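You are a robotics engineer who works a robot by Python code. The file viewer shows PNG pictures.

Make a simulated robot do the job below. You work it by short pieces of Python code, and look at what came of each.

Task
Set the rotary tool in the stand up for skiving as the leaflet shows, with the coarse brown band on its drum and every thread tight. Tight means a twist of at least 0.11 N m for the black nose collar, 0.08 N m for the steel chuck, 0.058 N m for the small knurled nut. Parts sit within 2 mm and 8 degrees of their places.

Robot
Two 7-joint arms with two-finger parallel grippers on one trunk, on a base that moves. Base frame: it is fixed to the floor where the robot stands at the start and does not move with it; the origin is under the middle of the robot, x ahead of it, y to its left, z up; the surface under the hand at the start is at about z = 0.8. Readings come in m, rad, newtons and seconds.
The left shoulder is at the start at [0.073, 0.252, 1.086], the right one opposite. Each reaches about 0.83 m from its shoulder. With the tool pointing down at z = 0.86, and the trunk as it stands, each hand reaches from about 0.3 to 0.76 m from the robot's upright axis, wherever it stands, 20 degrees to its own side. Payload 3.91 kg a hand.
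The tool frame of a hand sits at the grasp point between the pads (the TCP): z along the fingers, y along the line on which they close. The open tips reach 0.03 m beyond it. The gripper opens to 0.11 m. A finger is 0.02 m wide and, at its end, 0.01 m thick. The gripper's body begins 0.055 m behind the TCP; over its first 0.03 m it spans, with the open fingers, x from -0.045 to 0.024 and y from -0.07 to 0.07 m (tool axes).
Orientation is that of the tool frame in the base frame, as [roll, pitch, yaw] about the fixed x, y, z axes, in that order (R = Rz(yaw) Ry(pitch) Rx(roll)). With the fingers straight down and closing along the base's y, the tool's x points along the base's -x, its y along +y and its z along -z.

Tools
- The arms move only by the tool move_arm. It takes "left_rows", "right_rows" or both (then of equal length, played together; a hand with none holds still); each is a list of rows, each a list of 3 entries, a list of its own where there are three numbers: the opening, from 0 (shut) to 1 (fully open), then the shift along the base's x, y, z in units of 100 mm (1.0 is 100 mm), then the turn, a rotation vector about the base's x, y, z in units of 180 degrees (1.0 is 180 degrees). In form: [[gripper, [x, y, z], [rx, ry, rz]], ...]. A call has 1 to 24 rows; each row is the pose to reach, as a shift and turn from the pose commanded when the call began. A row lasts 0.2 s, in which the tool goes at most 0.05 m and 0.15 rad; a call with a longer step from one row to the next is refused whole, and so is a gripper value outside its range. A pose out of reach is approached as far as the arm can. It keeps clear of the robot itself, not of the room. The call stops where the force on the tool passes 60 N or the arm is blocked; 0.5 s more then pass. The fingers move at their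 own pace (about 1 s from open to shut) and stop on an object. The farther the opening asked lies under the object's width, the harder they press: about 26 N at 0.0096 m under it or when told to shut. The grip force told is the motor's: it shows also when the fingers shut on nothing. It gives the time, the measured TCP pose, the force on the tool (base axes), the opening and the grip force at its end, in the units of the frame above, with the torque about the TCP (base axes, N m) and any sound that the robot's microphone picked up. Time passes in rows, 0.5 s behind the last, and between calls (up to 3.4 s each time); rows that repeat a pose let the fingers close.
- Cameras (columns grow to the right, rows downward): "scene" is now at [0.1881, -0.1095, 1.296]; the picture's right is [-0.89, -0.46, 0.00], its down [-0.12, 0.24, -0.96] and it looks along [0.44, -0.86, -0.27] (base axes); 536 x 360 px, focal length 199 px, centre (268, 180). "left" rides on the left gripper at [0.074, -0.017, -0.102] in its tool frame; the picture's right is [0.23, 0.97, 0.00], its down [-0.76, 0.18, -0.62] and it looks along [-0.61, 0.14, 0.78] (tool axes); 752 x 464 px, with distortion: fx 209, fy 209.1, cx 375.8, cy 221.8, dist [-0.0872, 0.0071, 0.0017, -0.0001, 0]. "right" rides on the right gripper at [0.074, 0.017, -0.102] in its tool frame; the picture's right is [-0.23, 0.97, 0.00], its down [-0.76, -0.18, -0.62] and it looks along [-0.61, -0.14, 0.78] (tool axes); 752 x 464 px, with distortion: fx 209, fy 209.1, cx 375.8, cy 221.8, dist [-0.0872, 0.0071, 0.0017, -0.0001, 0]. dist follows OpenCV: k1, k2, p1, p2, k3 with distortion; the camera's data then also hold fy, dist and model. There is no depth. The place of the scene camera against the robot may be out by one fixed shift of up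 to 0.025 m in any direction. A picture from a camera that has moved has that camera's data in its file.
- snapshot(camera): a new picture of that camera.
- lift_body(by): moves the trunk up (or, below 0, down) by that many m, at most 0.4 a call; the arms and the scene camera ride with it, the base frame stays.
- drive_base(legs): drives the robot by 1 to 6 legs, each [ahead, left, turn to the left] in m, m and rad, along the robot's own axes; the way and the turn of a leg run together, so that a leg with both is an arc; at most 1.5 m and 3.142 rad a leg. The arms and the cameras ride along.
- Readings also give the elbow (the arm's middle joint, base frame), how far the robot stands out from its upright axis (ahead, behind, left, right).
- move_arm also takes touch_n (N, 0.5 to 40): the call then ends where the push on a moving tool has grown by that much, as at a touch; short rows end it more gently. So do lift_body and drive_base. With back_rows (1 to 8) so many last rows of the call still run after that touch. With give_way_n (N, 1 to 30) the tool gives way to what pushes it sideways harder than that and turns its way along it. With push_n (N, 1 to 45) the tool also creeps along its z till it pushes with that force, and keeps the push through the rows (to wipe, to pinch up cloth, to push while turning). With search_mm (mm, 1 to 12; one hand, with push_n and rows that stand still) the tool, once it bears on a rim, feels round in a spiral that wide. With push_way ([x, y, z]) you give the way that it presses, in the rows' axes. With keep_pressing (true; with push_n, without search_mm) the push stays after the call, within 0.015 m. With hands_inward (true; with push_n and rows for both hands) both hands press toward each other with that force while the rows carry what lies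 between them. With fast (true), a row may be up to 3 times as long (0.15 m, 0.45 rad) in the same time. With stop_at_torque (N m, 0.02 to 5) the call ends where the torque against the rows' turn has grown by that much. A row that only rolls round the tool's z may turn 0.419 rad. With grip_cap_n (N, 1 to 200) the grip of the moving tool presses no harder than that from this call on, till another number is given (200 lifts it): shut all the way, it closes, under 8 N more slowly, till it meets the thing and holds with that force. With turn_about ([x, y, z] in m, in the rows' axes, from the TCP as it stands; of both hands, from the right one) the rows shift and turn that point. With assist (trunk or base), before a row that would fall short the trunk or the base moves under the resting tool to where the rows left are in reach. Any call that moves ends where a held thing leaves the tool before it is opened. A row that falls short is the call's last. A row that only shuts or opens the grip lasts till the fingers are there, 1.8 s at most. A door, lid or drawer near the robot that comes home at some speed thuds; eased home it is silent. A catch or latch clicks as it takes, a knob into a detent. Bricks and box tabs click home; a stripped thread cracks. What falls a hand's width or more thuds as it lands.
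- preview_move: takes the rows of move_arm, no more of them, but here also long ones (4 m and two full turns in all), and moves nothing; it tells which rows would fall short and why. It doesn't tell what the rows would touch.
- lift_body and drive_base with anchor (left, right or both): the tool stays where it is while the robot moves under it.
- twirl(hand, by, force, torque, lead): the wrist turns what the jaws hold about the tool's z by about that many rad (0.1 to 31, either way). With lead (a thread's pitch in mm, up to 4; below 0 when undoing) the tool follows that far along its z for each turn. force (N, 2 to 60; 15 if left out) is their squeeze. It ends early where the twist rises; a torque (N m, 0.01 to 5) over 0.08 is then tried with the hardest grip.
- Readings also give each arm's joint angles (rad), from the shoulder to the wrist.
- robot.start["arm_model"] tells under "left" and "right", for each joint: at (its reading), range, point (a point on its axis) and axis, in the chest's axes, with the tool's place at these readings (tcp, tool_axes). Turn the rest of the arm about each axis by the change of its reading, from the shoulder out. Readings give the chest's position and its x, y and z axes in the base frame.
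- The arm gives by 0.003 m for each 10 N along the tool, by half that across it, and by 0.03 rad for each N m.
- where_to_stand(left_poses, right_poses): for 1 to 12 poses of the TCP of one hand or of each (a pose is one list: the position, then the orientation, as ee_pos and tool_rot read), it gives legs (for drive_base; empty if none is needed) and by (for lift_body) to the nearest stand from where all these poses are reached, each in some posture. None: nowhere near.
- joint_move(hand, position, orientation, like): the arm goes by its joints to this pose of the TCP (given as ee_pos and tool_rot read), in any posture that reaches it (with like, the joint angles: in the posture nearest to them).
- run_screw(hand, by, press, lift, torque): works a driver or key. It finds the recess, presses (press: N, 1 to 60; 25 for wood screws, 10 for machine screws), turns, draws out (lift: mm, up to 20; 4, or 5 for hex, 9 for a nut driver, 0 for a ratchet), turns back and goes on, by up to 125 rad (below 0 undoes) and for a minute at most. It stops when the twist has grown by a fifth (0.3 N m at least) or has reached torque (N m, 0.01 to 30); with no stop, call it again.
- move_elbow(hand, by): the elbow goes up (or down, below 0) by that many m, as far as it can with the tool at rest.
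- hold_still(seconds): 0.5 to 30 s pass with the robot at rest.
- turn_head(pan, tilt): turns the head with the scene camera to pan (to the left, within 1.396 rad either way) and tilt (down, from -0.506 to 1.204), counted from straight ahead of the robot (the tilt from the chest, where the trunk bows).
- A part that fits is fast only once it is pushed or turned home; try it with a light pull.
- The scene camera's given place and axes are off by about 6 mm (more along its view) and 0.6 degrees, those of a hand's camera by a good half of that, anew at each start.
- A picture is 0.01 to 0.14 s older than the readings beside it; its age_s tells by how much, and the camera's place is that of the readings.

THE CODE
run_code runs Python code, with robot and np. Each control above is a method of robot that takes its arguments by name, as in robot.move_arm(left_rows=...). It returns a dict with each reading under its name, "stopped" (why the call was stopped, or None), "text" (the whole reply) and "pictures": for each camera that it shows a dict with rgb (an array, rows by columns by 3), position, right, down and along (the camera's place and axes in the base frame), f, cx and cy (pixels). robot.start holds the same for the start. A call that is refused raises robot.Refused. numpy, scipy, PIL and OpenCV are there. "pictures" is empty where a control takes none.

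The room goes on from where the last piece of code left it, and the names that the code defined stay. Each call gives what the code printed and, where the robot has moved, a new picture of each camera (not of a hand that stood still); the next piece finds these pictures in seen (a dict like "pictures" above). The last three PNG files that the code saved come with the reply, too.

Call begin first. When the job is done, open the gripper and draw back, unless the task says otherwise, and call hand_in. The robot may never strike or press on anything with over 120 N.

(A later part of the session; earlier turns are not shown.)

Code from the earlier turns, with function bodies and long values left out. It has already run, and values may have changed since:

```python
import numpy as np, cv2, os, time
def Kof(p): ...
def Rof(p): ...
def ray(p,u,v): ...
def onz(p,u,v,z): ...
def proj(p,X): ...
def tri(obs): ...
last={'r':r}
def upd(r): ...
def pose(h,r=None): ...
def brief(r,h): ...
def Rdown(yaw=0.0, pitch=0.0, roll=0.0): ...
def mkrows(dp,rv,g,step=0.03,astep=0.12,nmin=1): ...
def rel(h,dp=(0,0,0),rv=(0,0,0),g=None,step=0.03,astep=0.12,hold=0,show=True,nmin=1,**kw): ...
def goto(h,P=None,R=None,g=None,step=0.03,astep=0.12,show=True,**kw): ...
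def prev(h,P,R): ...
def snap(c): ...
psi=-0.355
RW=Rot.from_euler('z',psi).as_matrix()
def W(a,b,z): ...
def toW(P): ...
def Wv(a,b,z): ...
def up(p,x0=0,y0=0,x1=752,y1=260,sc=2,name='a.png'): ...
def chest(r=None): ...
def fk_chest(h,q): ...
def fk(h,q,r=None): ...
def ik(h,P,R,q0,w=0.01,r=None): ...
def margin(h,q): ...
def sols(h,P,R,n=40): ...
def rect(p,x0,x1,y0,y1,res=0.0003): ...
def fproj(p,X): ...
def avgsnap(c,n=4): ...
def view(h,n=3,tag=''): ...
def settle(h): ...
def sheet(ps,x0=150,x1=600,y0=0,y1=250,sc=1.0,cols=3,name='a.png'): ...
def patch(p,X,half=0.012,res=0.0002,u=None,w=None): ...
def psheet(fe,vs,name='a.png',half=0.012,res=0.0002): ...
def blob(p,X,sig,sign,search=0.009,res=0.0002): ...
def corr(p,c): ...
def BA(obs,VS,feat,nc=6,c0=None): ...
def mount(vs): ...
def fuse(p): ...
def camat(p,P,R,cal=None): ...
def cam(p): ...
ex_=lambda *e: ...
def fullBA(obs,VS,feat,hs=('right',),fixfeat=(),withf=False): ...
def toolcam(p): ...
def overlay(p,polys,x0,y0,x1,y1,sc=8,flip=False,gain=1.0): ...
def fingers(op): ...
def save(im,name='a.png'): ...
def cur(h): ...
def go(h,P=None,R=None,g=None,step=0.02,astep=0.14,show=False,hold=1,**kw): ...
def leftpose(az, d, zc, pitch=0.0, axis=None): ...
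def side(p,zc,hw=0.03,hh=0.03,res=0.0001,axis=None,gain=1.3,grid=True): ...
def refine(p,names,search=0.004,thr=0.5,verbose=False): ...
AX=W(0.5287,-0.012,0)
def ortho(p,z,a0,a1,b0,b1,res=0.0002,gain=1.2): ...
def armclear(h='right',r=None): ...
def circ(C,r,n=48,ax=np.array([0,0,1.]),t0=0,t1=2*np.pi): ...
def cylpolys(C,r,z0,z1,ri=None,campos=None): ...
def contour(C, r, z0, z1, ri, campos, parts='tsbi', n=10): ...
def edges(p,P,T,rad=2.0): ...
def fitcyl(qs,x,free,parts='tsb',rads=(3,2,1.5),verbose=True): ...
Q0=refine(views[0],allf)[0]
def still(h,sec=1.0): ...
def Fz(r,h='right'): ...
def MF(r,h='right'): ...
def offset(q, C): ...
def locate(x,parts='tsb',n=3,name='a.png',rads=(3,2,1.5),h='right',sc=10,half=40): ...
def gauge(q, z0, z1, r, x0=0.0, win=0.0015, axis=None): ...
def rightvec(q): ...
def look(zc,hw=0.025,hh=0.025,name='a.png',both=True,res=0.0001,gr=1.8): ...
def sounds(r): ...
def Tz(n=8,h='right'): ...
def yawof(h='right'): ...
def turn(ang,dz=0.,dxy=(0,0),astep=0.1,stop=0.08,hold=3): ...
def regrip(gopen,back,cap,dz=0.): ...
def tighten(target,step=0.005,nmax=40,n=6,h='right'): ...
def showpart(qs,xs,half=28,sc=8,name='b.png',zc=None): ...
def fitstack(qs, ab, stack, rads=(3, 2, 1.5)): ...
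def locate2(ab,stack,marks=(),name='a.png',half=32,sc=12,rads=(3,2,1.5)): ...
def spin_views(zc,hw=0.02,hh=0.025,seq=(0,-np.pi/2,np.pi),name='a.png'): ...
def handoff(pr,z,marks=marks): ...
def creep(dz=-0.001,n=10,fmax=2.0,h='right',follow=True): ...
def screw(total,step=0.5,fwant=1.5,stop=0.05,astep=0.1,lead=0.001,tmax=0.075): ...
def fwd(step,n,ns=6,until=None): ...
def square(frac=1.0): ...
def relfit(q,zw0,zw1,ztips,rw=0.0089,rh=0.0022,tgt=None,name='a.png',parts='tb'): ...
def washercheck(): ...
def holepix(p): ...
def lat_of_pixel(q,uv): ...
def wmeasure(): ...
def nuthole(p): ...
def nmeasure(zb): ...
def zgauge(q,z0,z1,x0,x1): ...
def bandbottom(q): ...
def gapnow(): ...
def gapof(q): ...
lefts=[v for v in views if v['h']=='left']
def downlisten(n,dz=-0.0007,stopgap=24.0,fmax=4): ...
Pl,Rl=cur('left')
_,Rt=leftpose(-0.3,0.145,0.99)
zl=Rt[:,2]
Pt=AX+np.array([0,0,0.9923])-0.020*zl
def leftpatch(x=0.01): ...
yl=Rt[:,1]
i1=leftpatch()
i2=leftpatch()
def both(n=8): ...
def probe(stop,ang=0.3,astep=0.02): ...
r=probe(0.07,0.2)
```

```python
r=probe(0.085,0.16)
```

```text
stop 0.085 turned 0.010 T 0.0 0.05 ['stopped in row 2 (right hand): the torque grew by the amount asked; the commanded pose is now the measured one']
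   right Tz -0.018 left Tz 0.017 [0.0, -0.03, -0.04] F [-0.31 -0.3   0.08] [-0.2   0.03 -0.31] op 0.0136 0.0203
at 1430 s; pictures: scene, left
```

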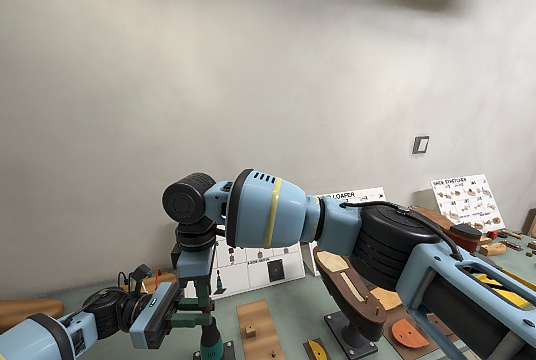

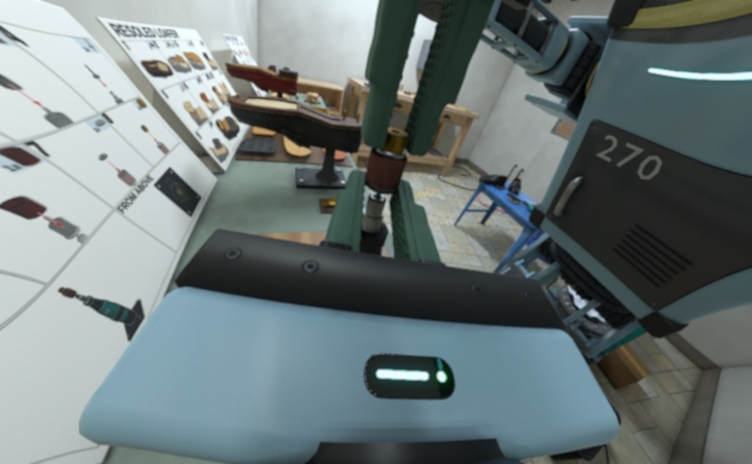

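```python
r=rel('right',rv=(0,0,-0.03),show=False);print('T at end',r['right_torque'],r['left_torque'],sounds(r));both(4)
r=rel('right',g=0.24,hold=3,show=False);print('right',MF(r),r['right_opening'],sounds(r))
r=rel('left',g=0.45,hold=4,show=False);print('left',MF(r,'left'),r['left_opening'],sounds(r))
r=rel('left',-0.03*zl,g=1.0,step=0.005,hold=2,show=False);print(sounds(r),r['stopped'])
P,R=leftpose(-0.3,0.145,1.012)
r=go('left',P,R,step=0.008,show=True,touch_n=3,hold=2)
print('gap',gapnow(),gapnow())
ql=cam(view('left',5));save(side(ql,0.995,0.024,0.048,0.0001,gain=1.5))
```

```text
T at end [0.02, 0.02, 0.06] [0.02, -0.01, -0.04] []
   right Tz 0.045 left Tz -0.013 [0.03, 0.07, 0.04] F [ 0.04 -0.29  0.1 ] [ 0.16 -0.01  0.05] op 0.0136 0.0203 
right [-0.03  0.08  0.13] 0.0268 []
left [ 0.05  0.02 -0.01] 0.0492 []
[] None
left t 1439.5 pos [0.4524, -0.3331, 0.9375] rot [0.035, -1.57, 0.881] F [0.1, -0.3, 0.4] T [-0.01, 0.01, 0.0] open 0.1098 gf 0.1 stopped None ["left joints allow a turn about the tool's z of: [1.396, -5.236]"]
gap 26.8 26.9
at 1440 s; pictures: scene, right, left, a.png
```

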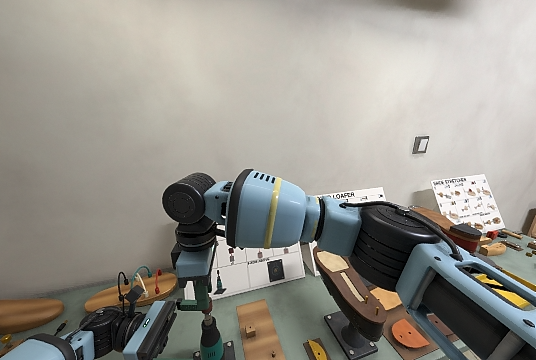

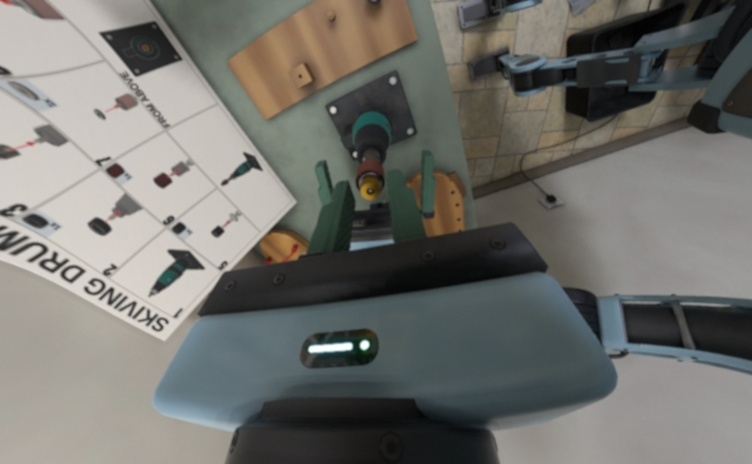

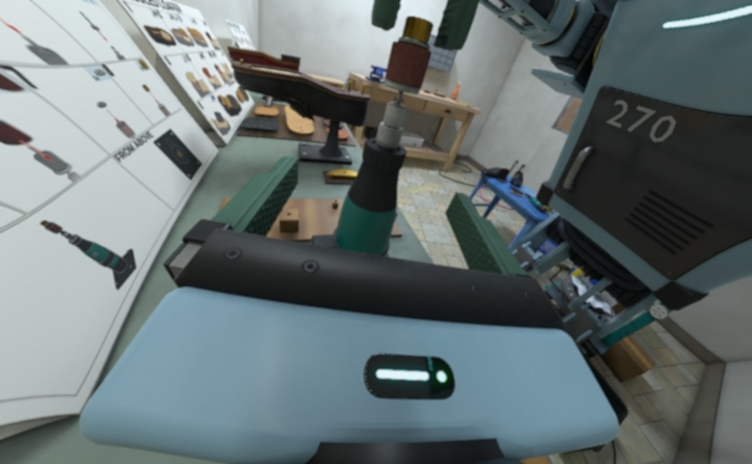

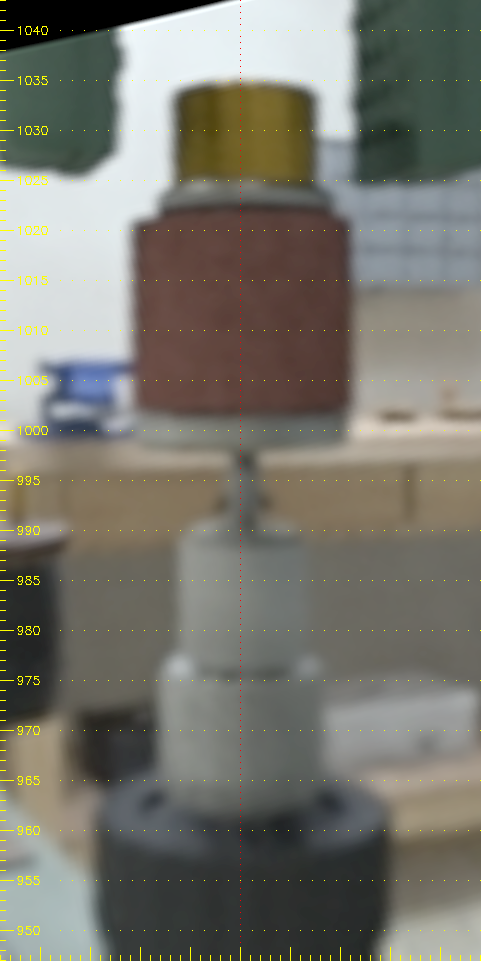

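```python
r=rel('right',(0,0,0.07),g=0.4,step=0.01,touch_n=3)
top=view('right',4)
r=go('right',W(0.47,-0.16,1.14),Rdown(psi+1.0),step=0.02,show=True)
r=upd(robot.hold_still(seconds=5));print(sounds(r))
ql=cam(view('left',5));qr=cam(view('right',5))
for nm_,z0,z1,rr in [('nut',1.027,1.032,0.007),('band',1.008,1.018,0.011),('chuck',0.966,0.973,0.008),('collar',0.954,0.959,0.0148)]:
    print(nm_,gauge(ql,z0,z1,rr,0,0.0015))
save(np.hstack([side(ql,0.992,0.024,0.05,0.0001,gain=1.5),side(cam(lefts[-2]),0.992,0.024,0.05,0.0001,gain=1.5)]),'a.png')
save(np.vstack([ortho(qr,0.812,0.42,0.70,-0.30,-0.05,0.0004),ortho(Q0,0.812,0.42,0.70,-0.30,-0.05,0.0004)]),'b.png')
```

```text
right t 1442.7 pos [0.4266, -0.3652, 1.1264] rot [-3.135, 0.003, -2.094] F [0.3, -0.8, 0.8] T [0.02, -0.04, -0.01] open 0.0438 gf 0.0 stopped None ["right joints allow a turn about the tool's z of: [3.316, -2.618]"]
right t 1445.1 pos [0.3208, -0.4873, 1.1407] rot [-3.141, 0.003, -2.5] F [0.6, -0.8, -0.2] T [0.01, 0.01, 0.03] open 0.0438 gf 0.0 stopped None ["right joints allow a turn about the tool's z of: [2.967, -3.142]"]
[]
nut [  0.48  14.65 169.66 155.85]
band [  0.18  22.15 173.19  83.54]
chuck [ 0.2  16.7  79.95 58.55]
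collar [ 0.17 29.75 85.2  46.4 ]
at 1450 s; pictures: scene, right, left, a.png, b.png
```

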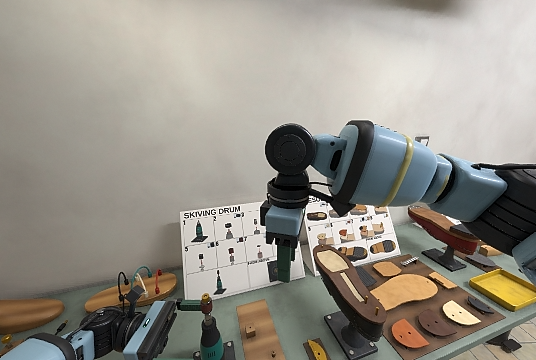

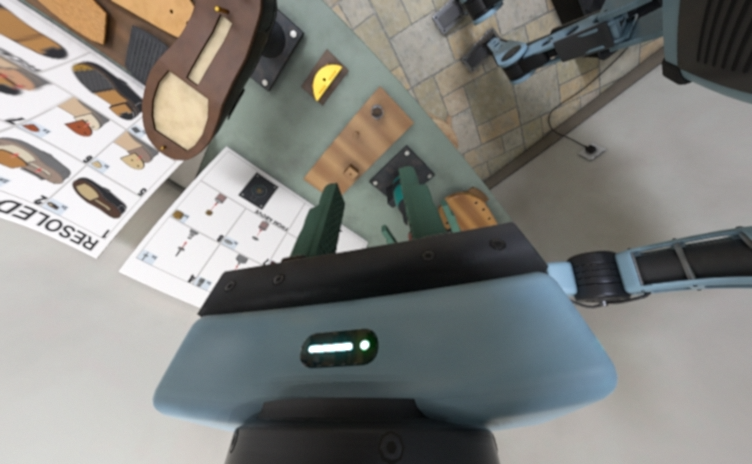

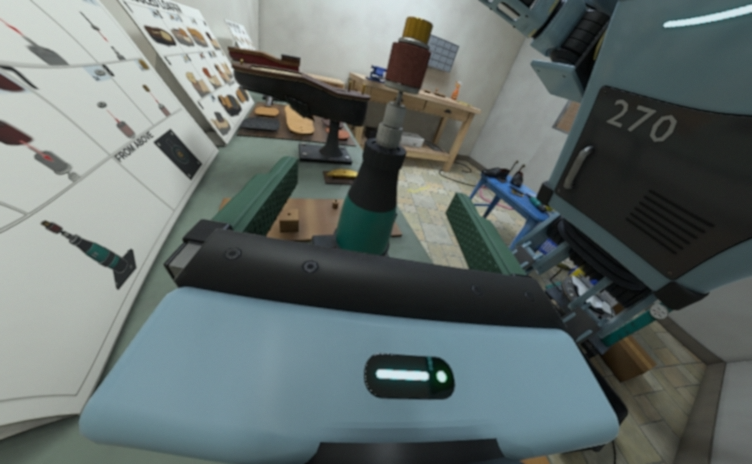

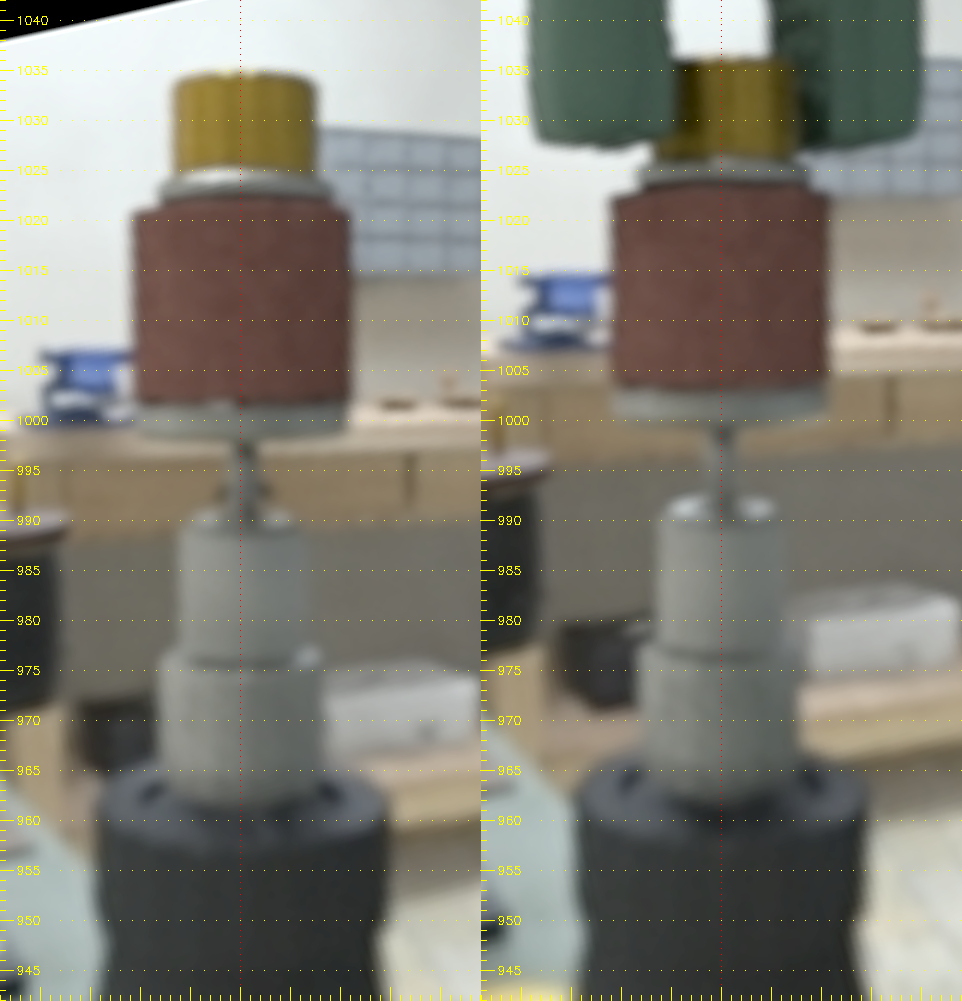

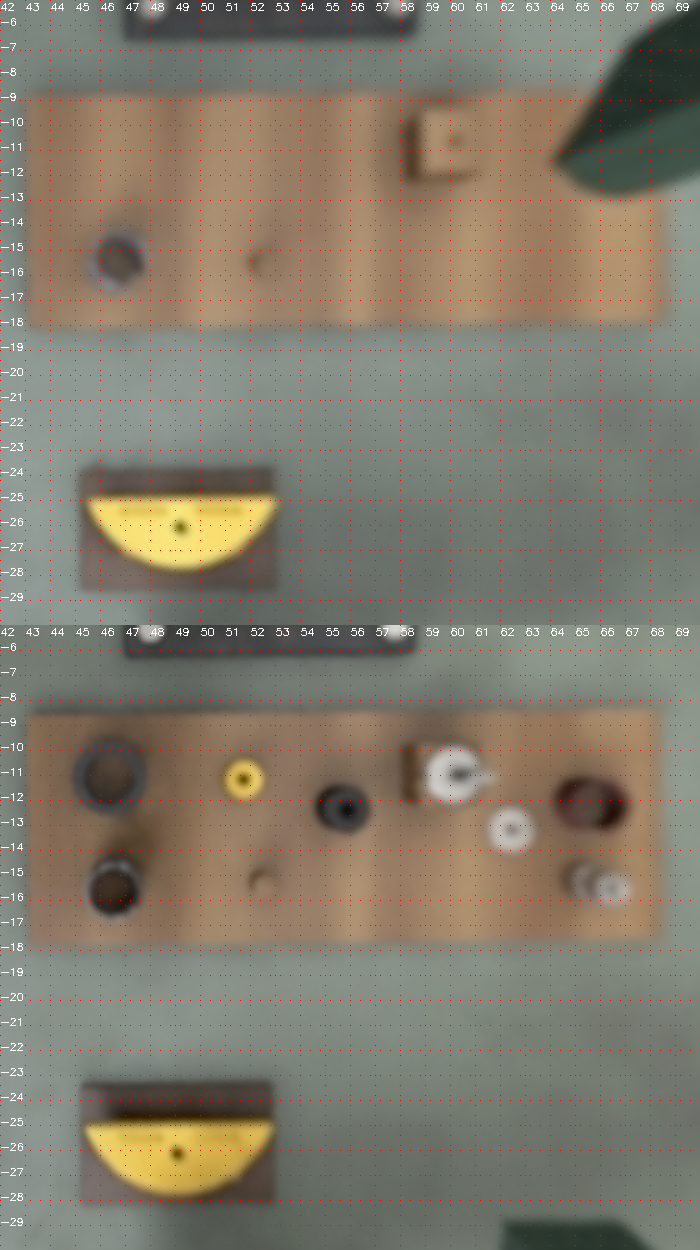

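```python
r = robot.hold_still(seconds=0.5)
print(r['text'])
print('zl', zl)
```

```text
t: 1450.6
left_ee_pos: [0.4525, -0.3331, 0.9377]
left_tool_rot: [-0.084, -1.57, 1.001]
left_wrist_force: [-0.2, -0.2, 0.1]
left_mean force: [0.17, 0.37, 0.04]
left_torque: [0.0, 0.01, -0.01]
left_opening: 0.1098
left_gripper_force: 0.0
left_joint angles: [1.463, 0.361, -1.33, 0.923, -0.347, 1.326, -1.822]
left_elbow: [0.3632, 0.0338, 1.0244]
right_ee_pos: [0.3207, -0.4872, 1.1407]
right_tool_rot: [-3.141, 0.001, -2.496]
right_wrist_force: [0.1, -0.4, 0.4]
right_mean force: [-0.12, -0.32, 0.14]
right_torque: [-0.04, -0.01, 0.03]
right_opening: 0.0438
right_gripper_force: 0.1
right_joint angles: [2.253, 0.625, -1.475, 1.737, 1.845, -1.784, 0.152]
right_elbow: [0.09, -0.6807, 1.2597]
trunk travel left (down, up): [-0.433, 0.081]
robot x, y, heading: [-0.0653, -0.1725, -0.355]
stands out: [0.658, 0.28, 0.417, 0.49]
chest position: [-0.0373, -0.1826, 1.1814]
chest axes: [[0.8637, -0.3196, -0.3898], [0.347, 0.9379, 0.0], [0.3656, -0.1353, 0.9209]]
head pan, tilt: [-0.302, 0.298]
zl [-0.6092 -0.793   0.    ]
at 1451 s; pictures: scene
```

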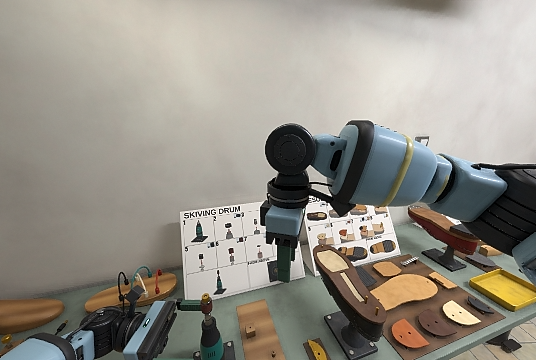

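```python
r = rel('left', -0.10*zl, g=1.0, step=0.01, touch_n=6)
print(r['stopped']); print(r['text'])
```

```text
left t 1455.0 pos [0.514, -0.2562, 0.9377] rot [-0.051, -1.569, 0.97] F [0.6, -0.2, 0.1] T [0.01, 0.02, -0.03] open 0.1098 gf 0.0 stopped None ["left joints allow a turn about the tool's z of: [1.222, -5.061]"]
None
t: 1455.0
left_ee_pos: [0.514, -0.2562, 0.9377]
left_tool_rot: [-0.051, -1.569, 0.97]
left_wrist_force: [0.6, -0.2, 0.1]
left_torque: [0.01, 0.02, -0.03]
left_opening: 0.1098
left_gripper_force: 0.0
left_joint angles: [1.504, 0.367, -1.292, 0.607, -0.354, 1.639, -1.868]
left_elbow: [0.3726, 0.0346, 1.0375]
right_ee_pos: [0.3208, -0.4872, 1.1407]
right_tool_rot: [-3.141, 0.001, -2.496]
right_wrist_force: [-0.4, 0.6, -0.2]
right_torque: [0.01, 0.02, -0.03]
right_opening: 0.0438
right_gripper_force: 0.1
right_joint angles: [2.253, 0.625, -1.475, 1.737, 1.845, -1.784, 0.152]
right_elbow: [0.09, -0.6807, 1.2597]
left joints allow a turn about the tool's z of: [1.222, -5.061]
trunk travel left (down, up): [-0.433, 0.081]
robot x, y, heading: [-0.0653, -0.1725, -0.355]
stands out: [0.689, 0.28, 0.411, 0.49]
chest position: [-0.0373, -0.1825, 1.1814]
chest axes: [[0.8637, -0.3196, -0.3898], [0.347, 0.9379, 0.0], [0.3656, -0.1352, 0.9209]]
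head pan, tilt: [-0.302, 0.298]
at 1455 s; pictures: scene, left
```

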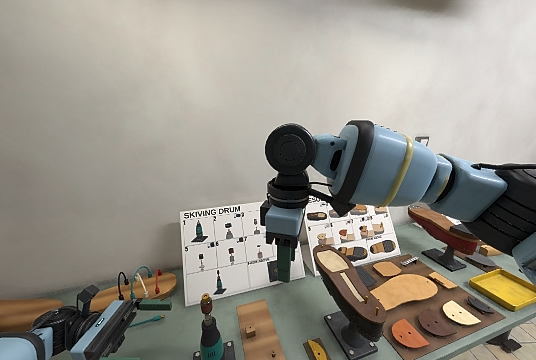

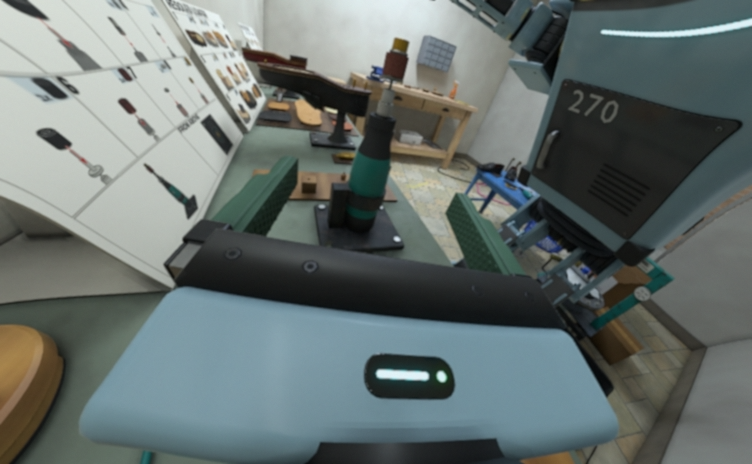

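```python
from PIL import Image
im0 = seen['left']['rgb']
Image.fromarray(im0[20:260,300:470]).resize((680,960),Image.LANCZOS).save('final_left.png')
r = rel('left', (0,0,0.12), g=1.0, step=0.02, touch_n=8)
print(r['stopped'], sounds(r))
r = rel('right', (0,0,0.02), g=1.0, step=0.01, hold=4)
print(r['stopped'], sounds(r))
r = robot.turn_head(pan=-0.20, tilt=0.65)
print(r['text'])
s = robot.snapshot(camera='scene')
im = s['pictures']['scene']['rgb']
Image.fromarray(im).resize((1072,720),Image.LANCZOS).save('final_scene.png')
```

```text
left t 1460.2 pos [0.5124, -0.254, 1.0578] rot [-0.148, -1.57, 1.063] F [-0.5, 0.2, -0.5] T [-0.01, -0.01, 0.01] open 0.1098 gf 0.0 stopped None ["left joints allow a turn about the tool's z of: [1.571, -5.061]"]
None []
right t 1461.5 pos [0.3213, -0.4873, 1.161] rot [3.141, 0.001, -2.496] F [0.3, -0.4, 0.7] T [0.01, 0.01, -0.02] open 0.1099 gf 0.1 stopped None ["right joints allow a turn about the tool's z of: [2.967, -3.142]"]
None []
t: 1462.7
left_ee_pos: [0.5122, -0.2551, 1.0577]
left_tool_rot: [3.096, -1.571, -2.18]
left_wrist_force: [-0.4, -0.8, 0.0]
left_torque: [-0.03, 0.0, 0.03]
left_opening: 0.1098
left_gripper_force: 0.0
left_joint angles: [1.628, 0.541, -1.267, 0.979, -0.3, 1.471, -1.632]
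left_elbow: [0.3832, 0.0848, 1.0826]
right_ee_pos: [0.3212, -0.4874, 1.1609]
right_tool_rot: [3.141, 0.001, -2.496]
right_wrist_force: [-0.2, -0.9, -0.3]
right_torque: [-0.02, -0.02, 0.0]
right_opening: 0.1099
right_gripper_force: 0.1
right_joint angles: [2.281, 0.613, -1.47, 1.702, 1.873, -1.808, 0.138]
right_elbow: [0.091, -0.6761, 1.2688]
trunk travel left (down, up): [-0.433, 0.081]
robot x, y, heading: [-0.0653, -0.1725, -0.355]
stands out: [0.68, 0.28, 0.472, 0.487]
chest position: [-0.0375, -0.1817, 1.1831]
chest axes: [[0.8654, -0.3202, -0.3854], [0.347, 0.9379, 0.0], [0.3614, -0.1337, 0.9228]]
head pan, tilt: [-0.201, 0.649]
at 1463 s; pictures: scene, right, left, final_left.png, final_scene.png
```

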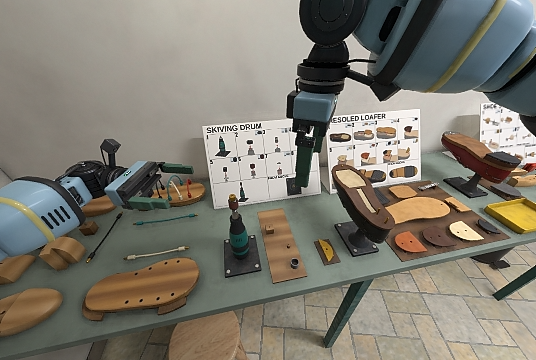

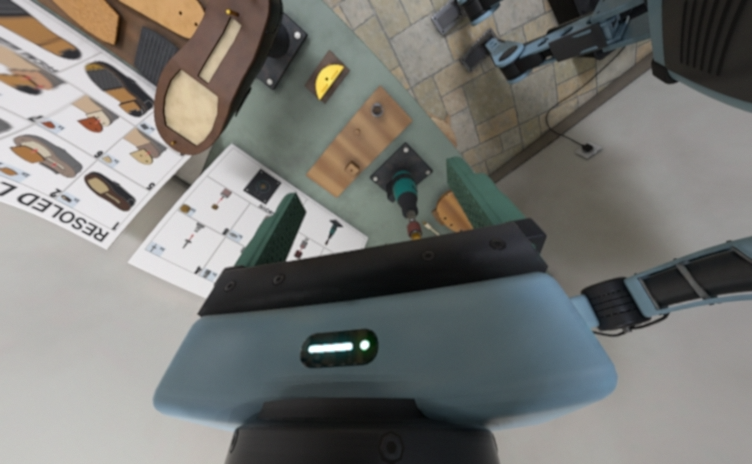

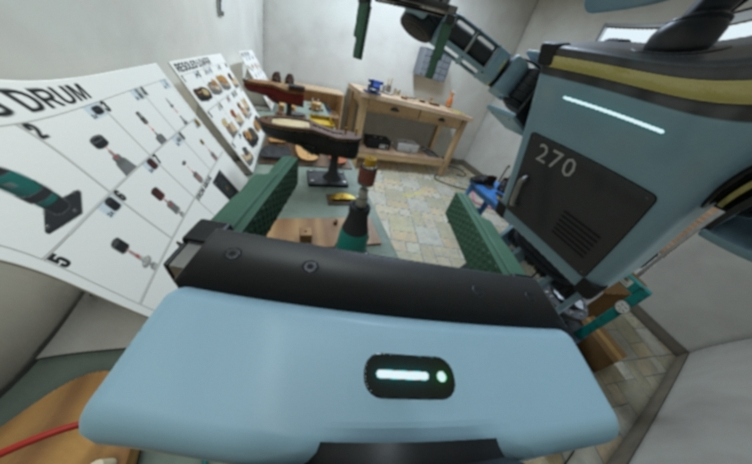

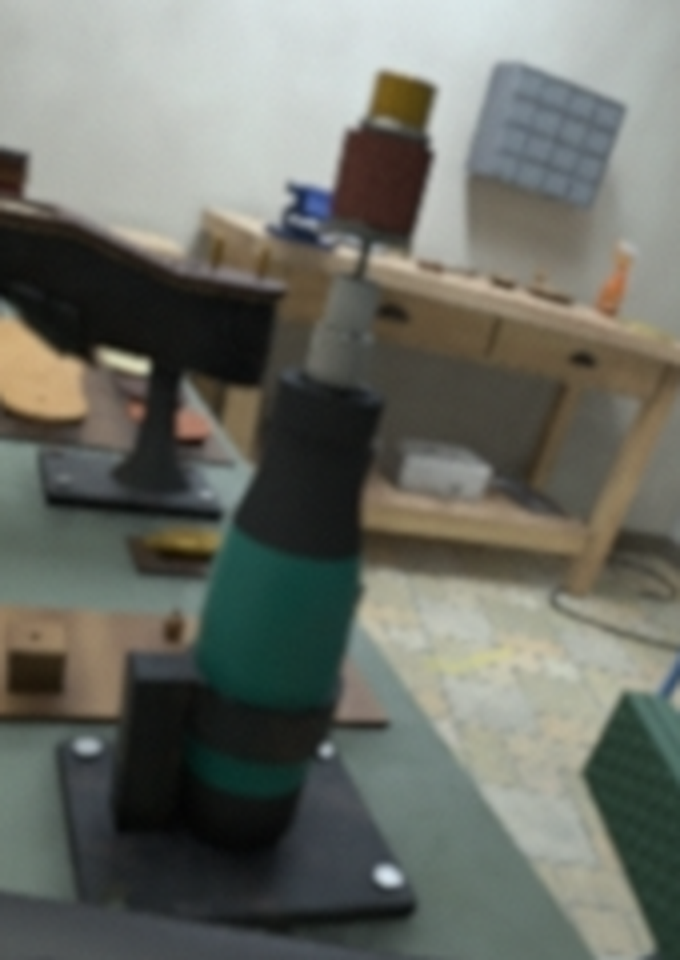

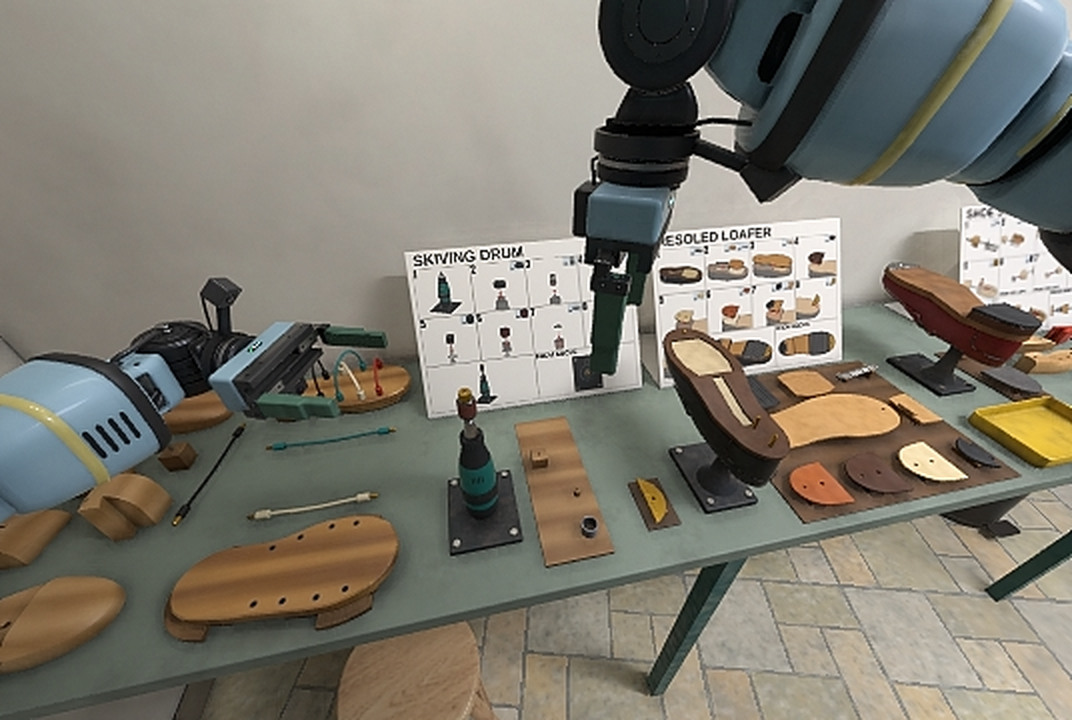

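Request:
hand_in()

```text
Handed in.
```

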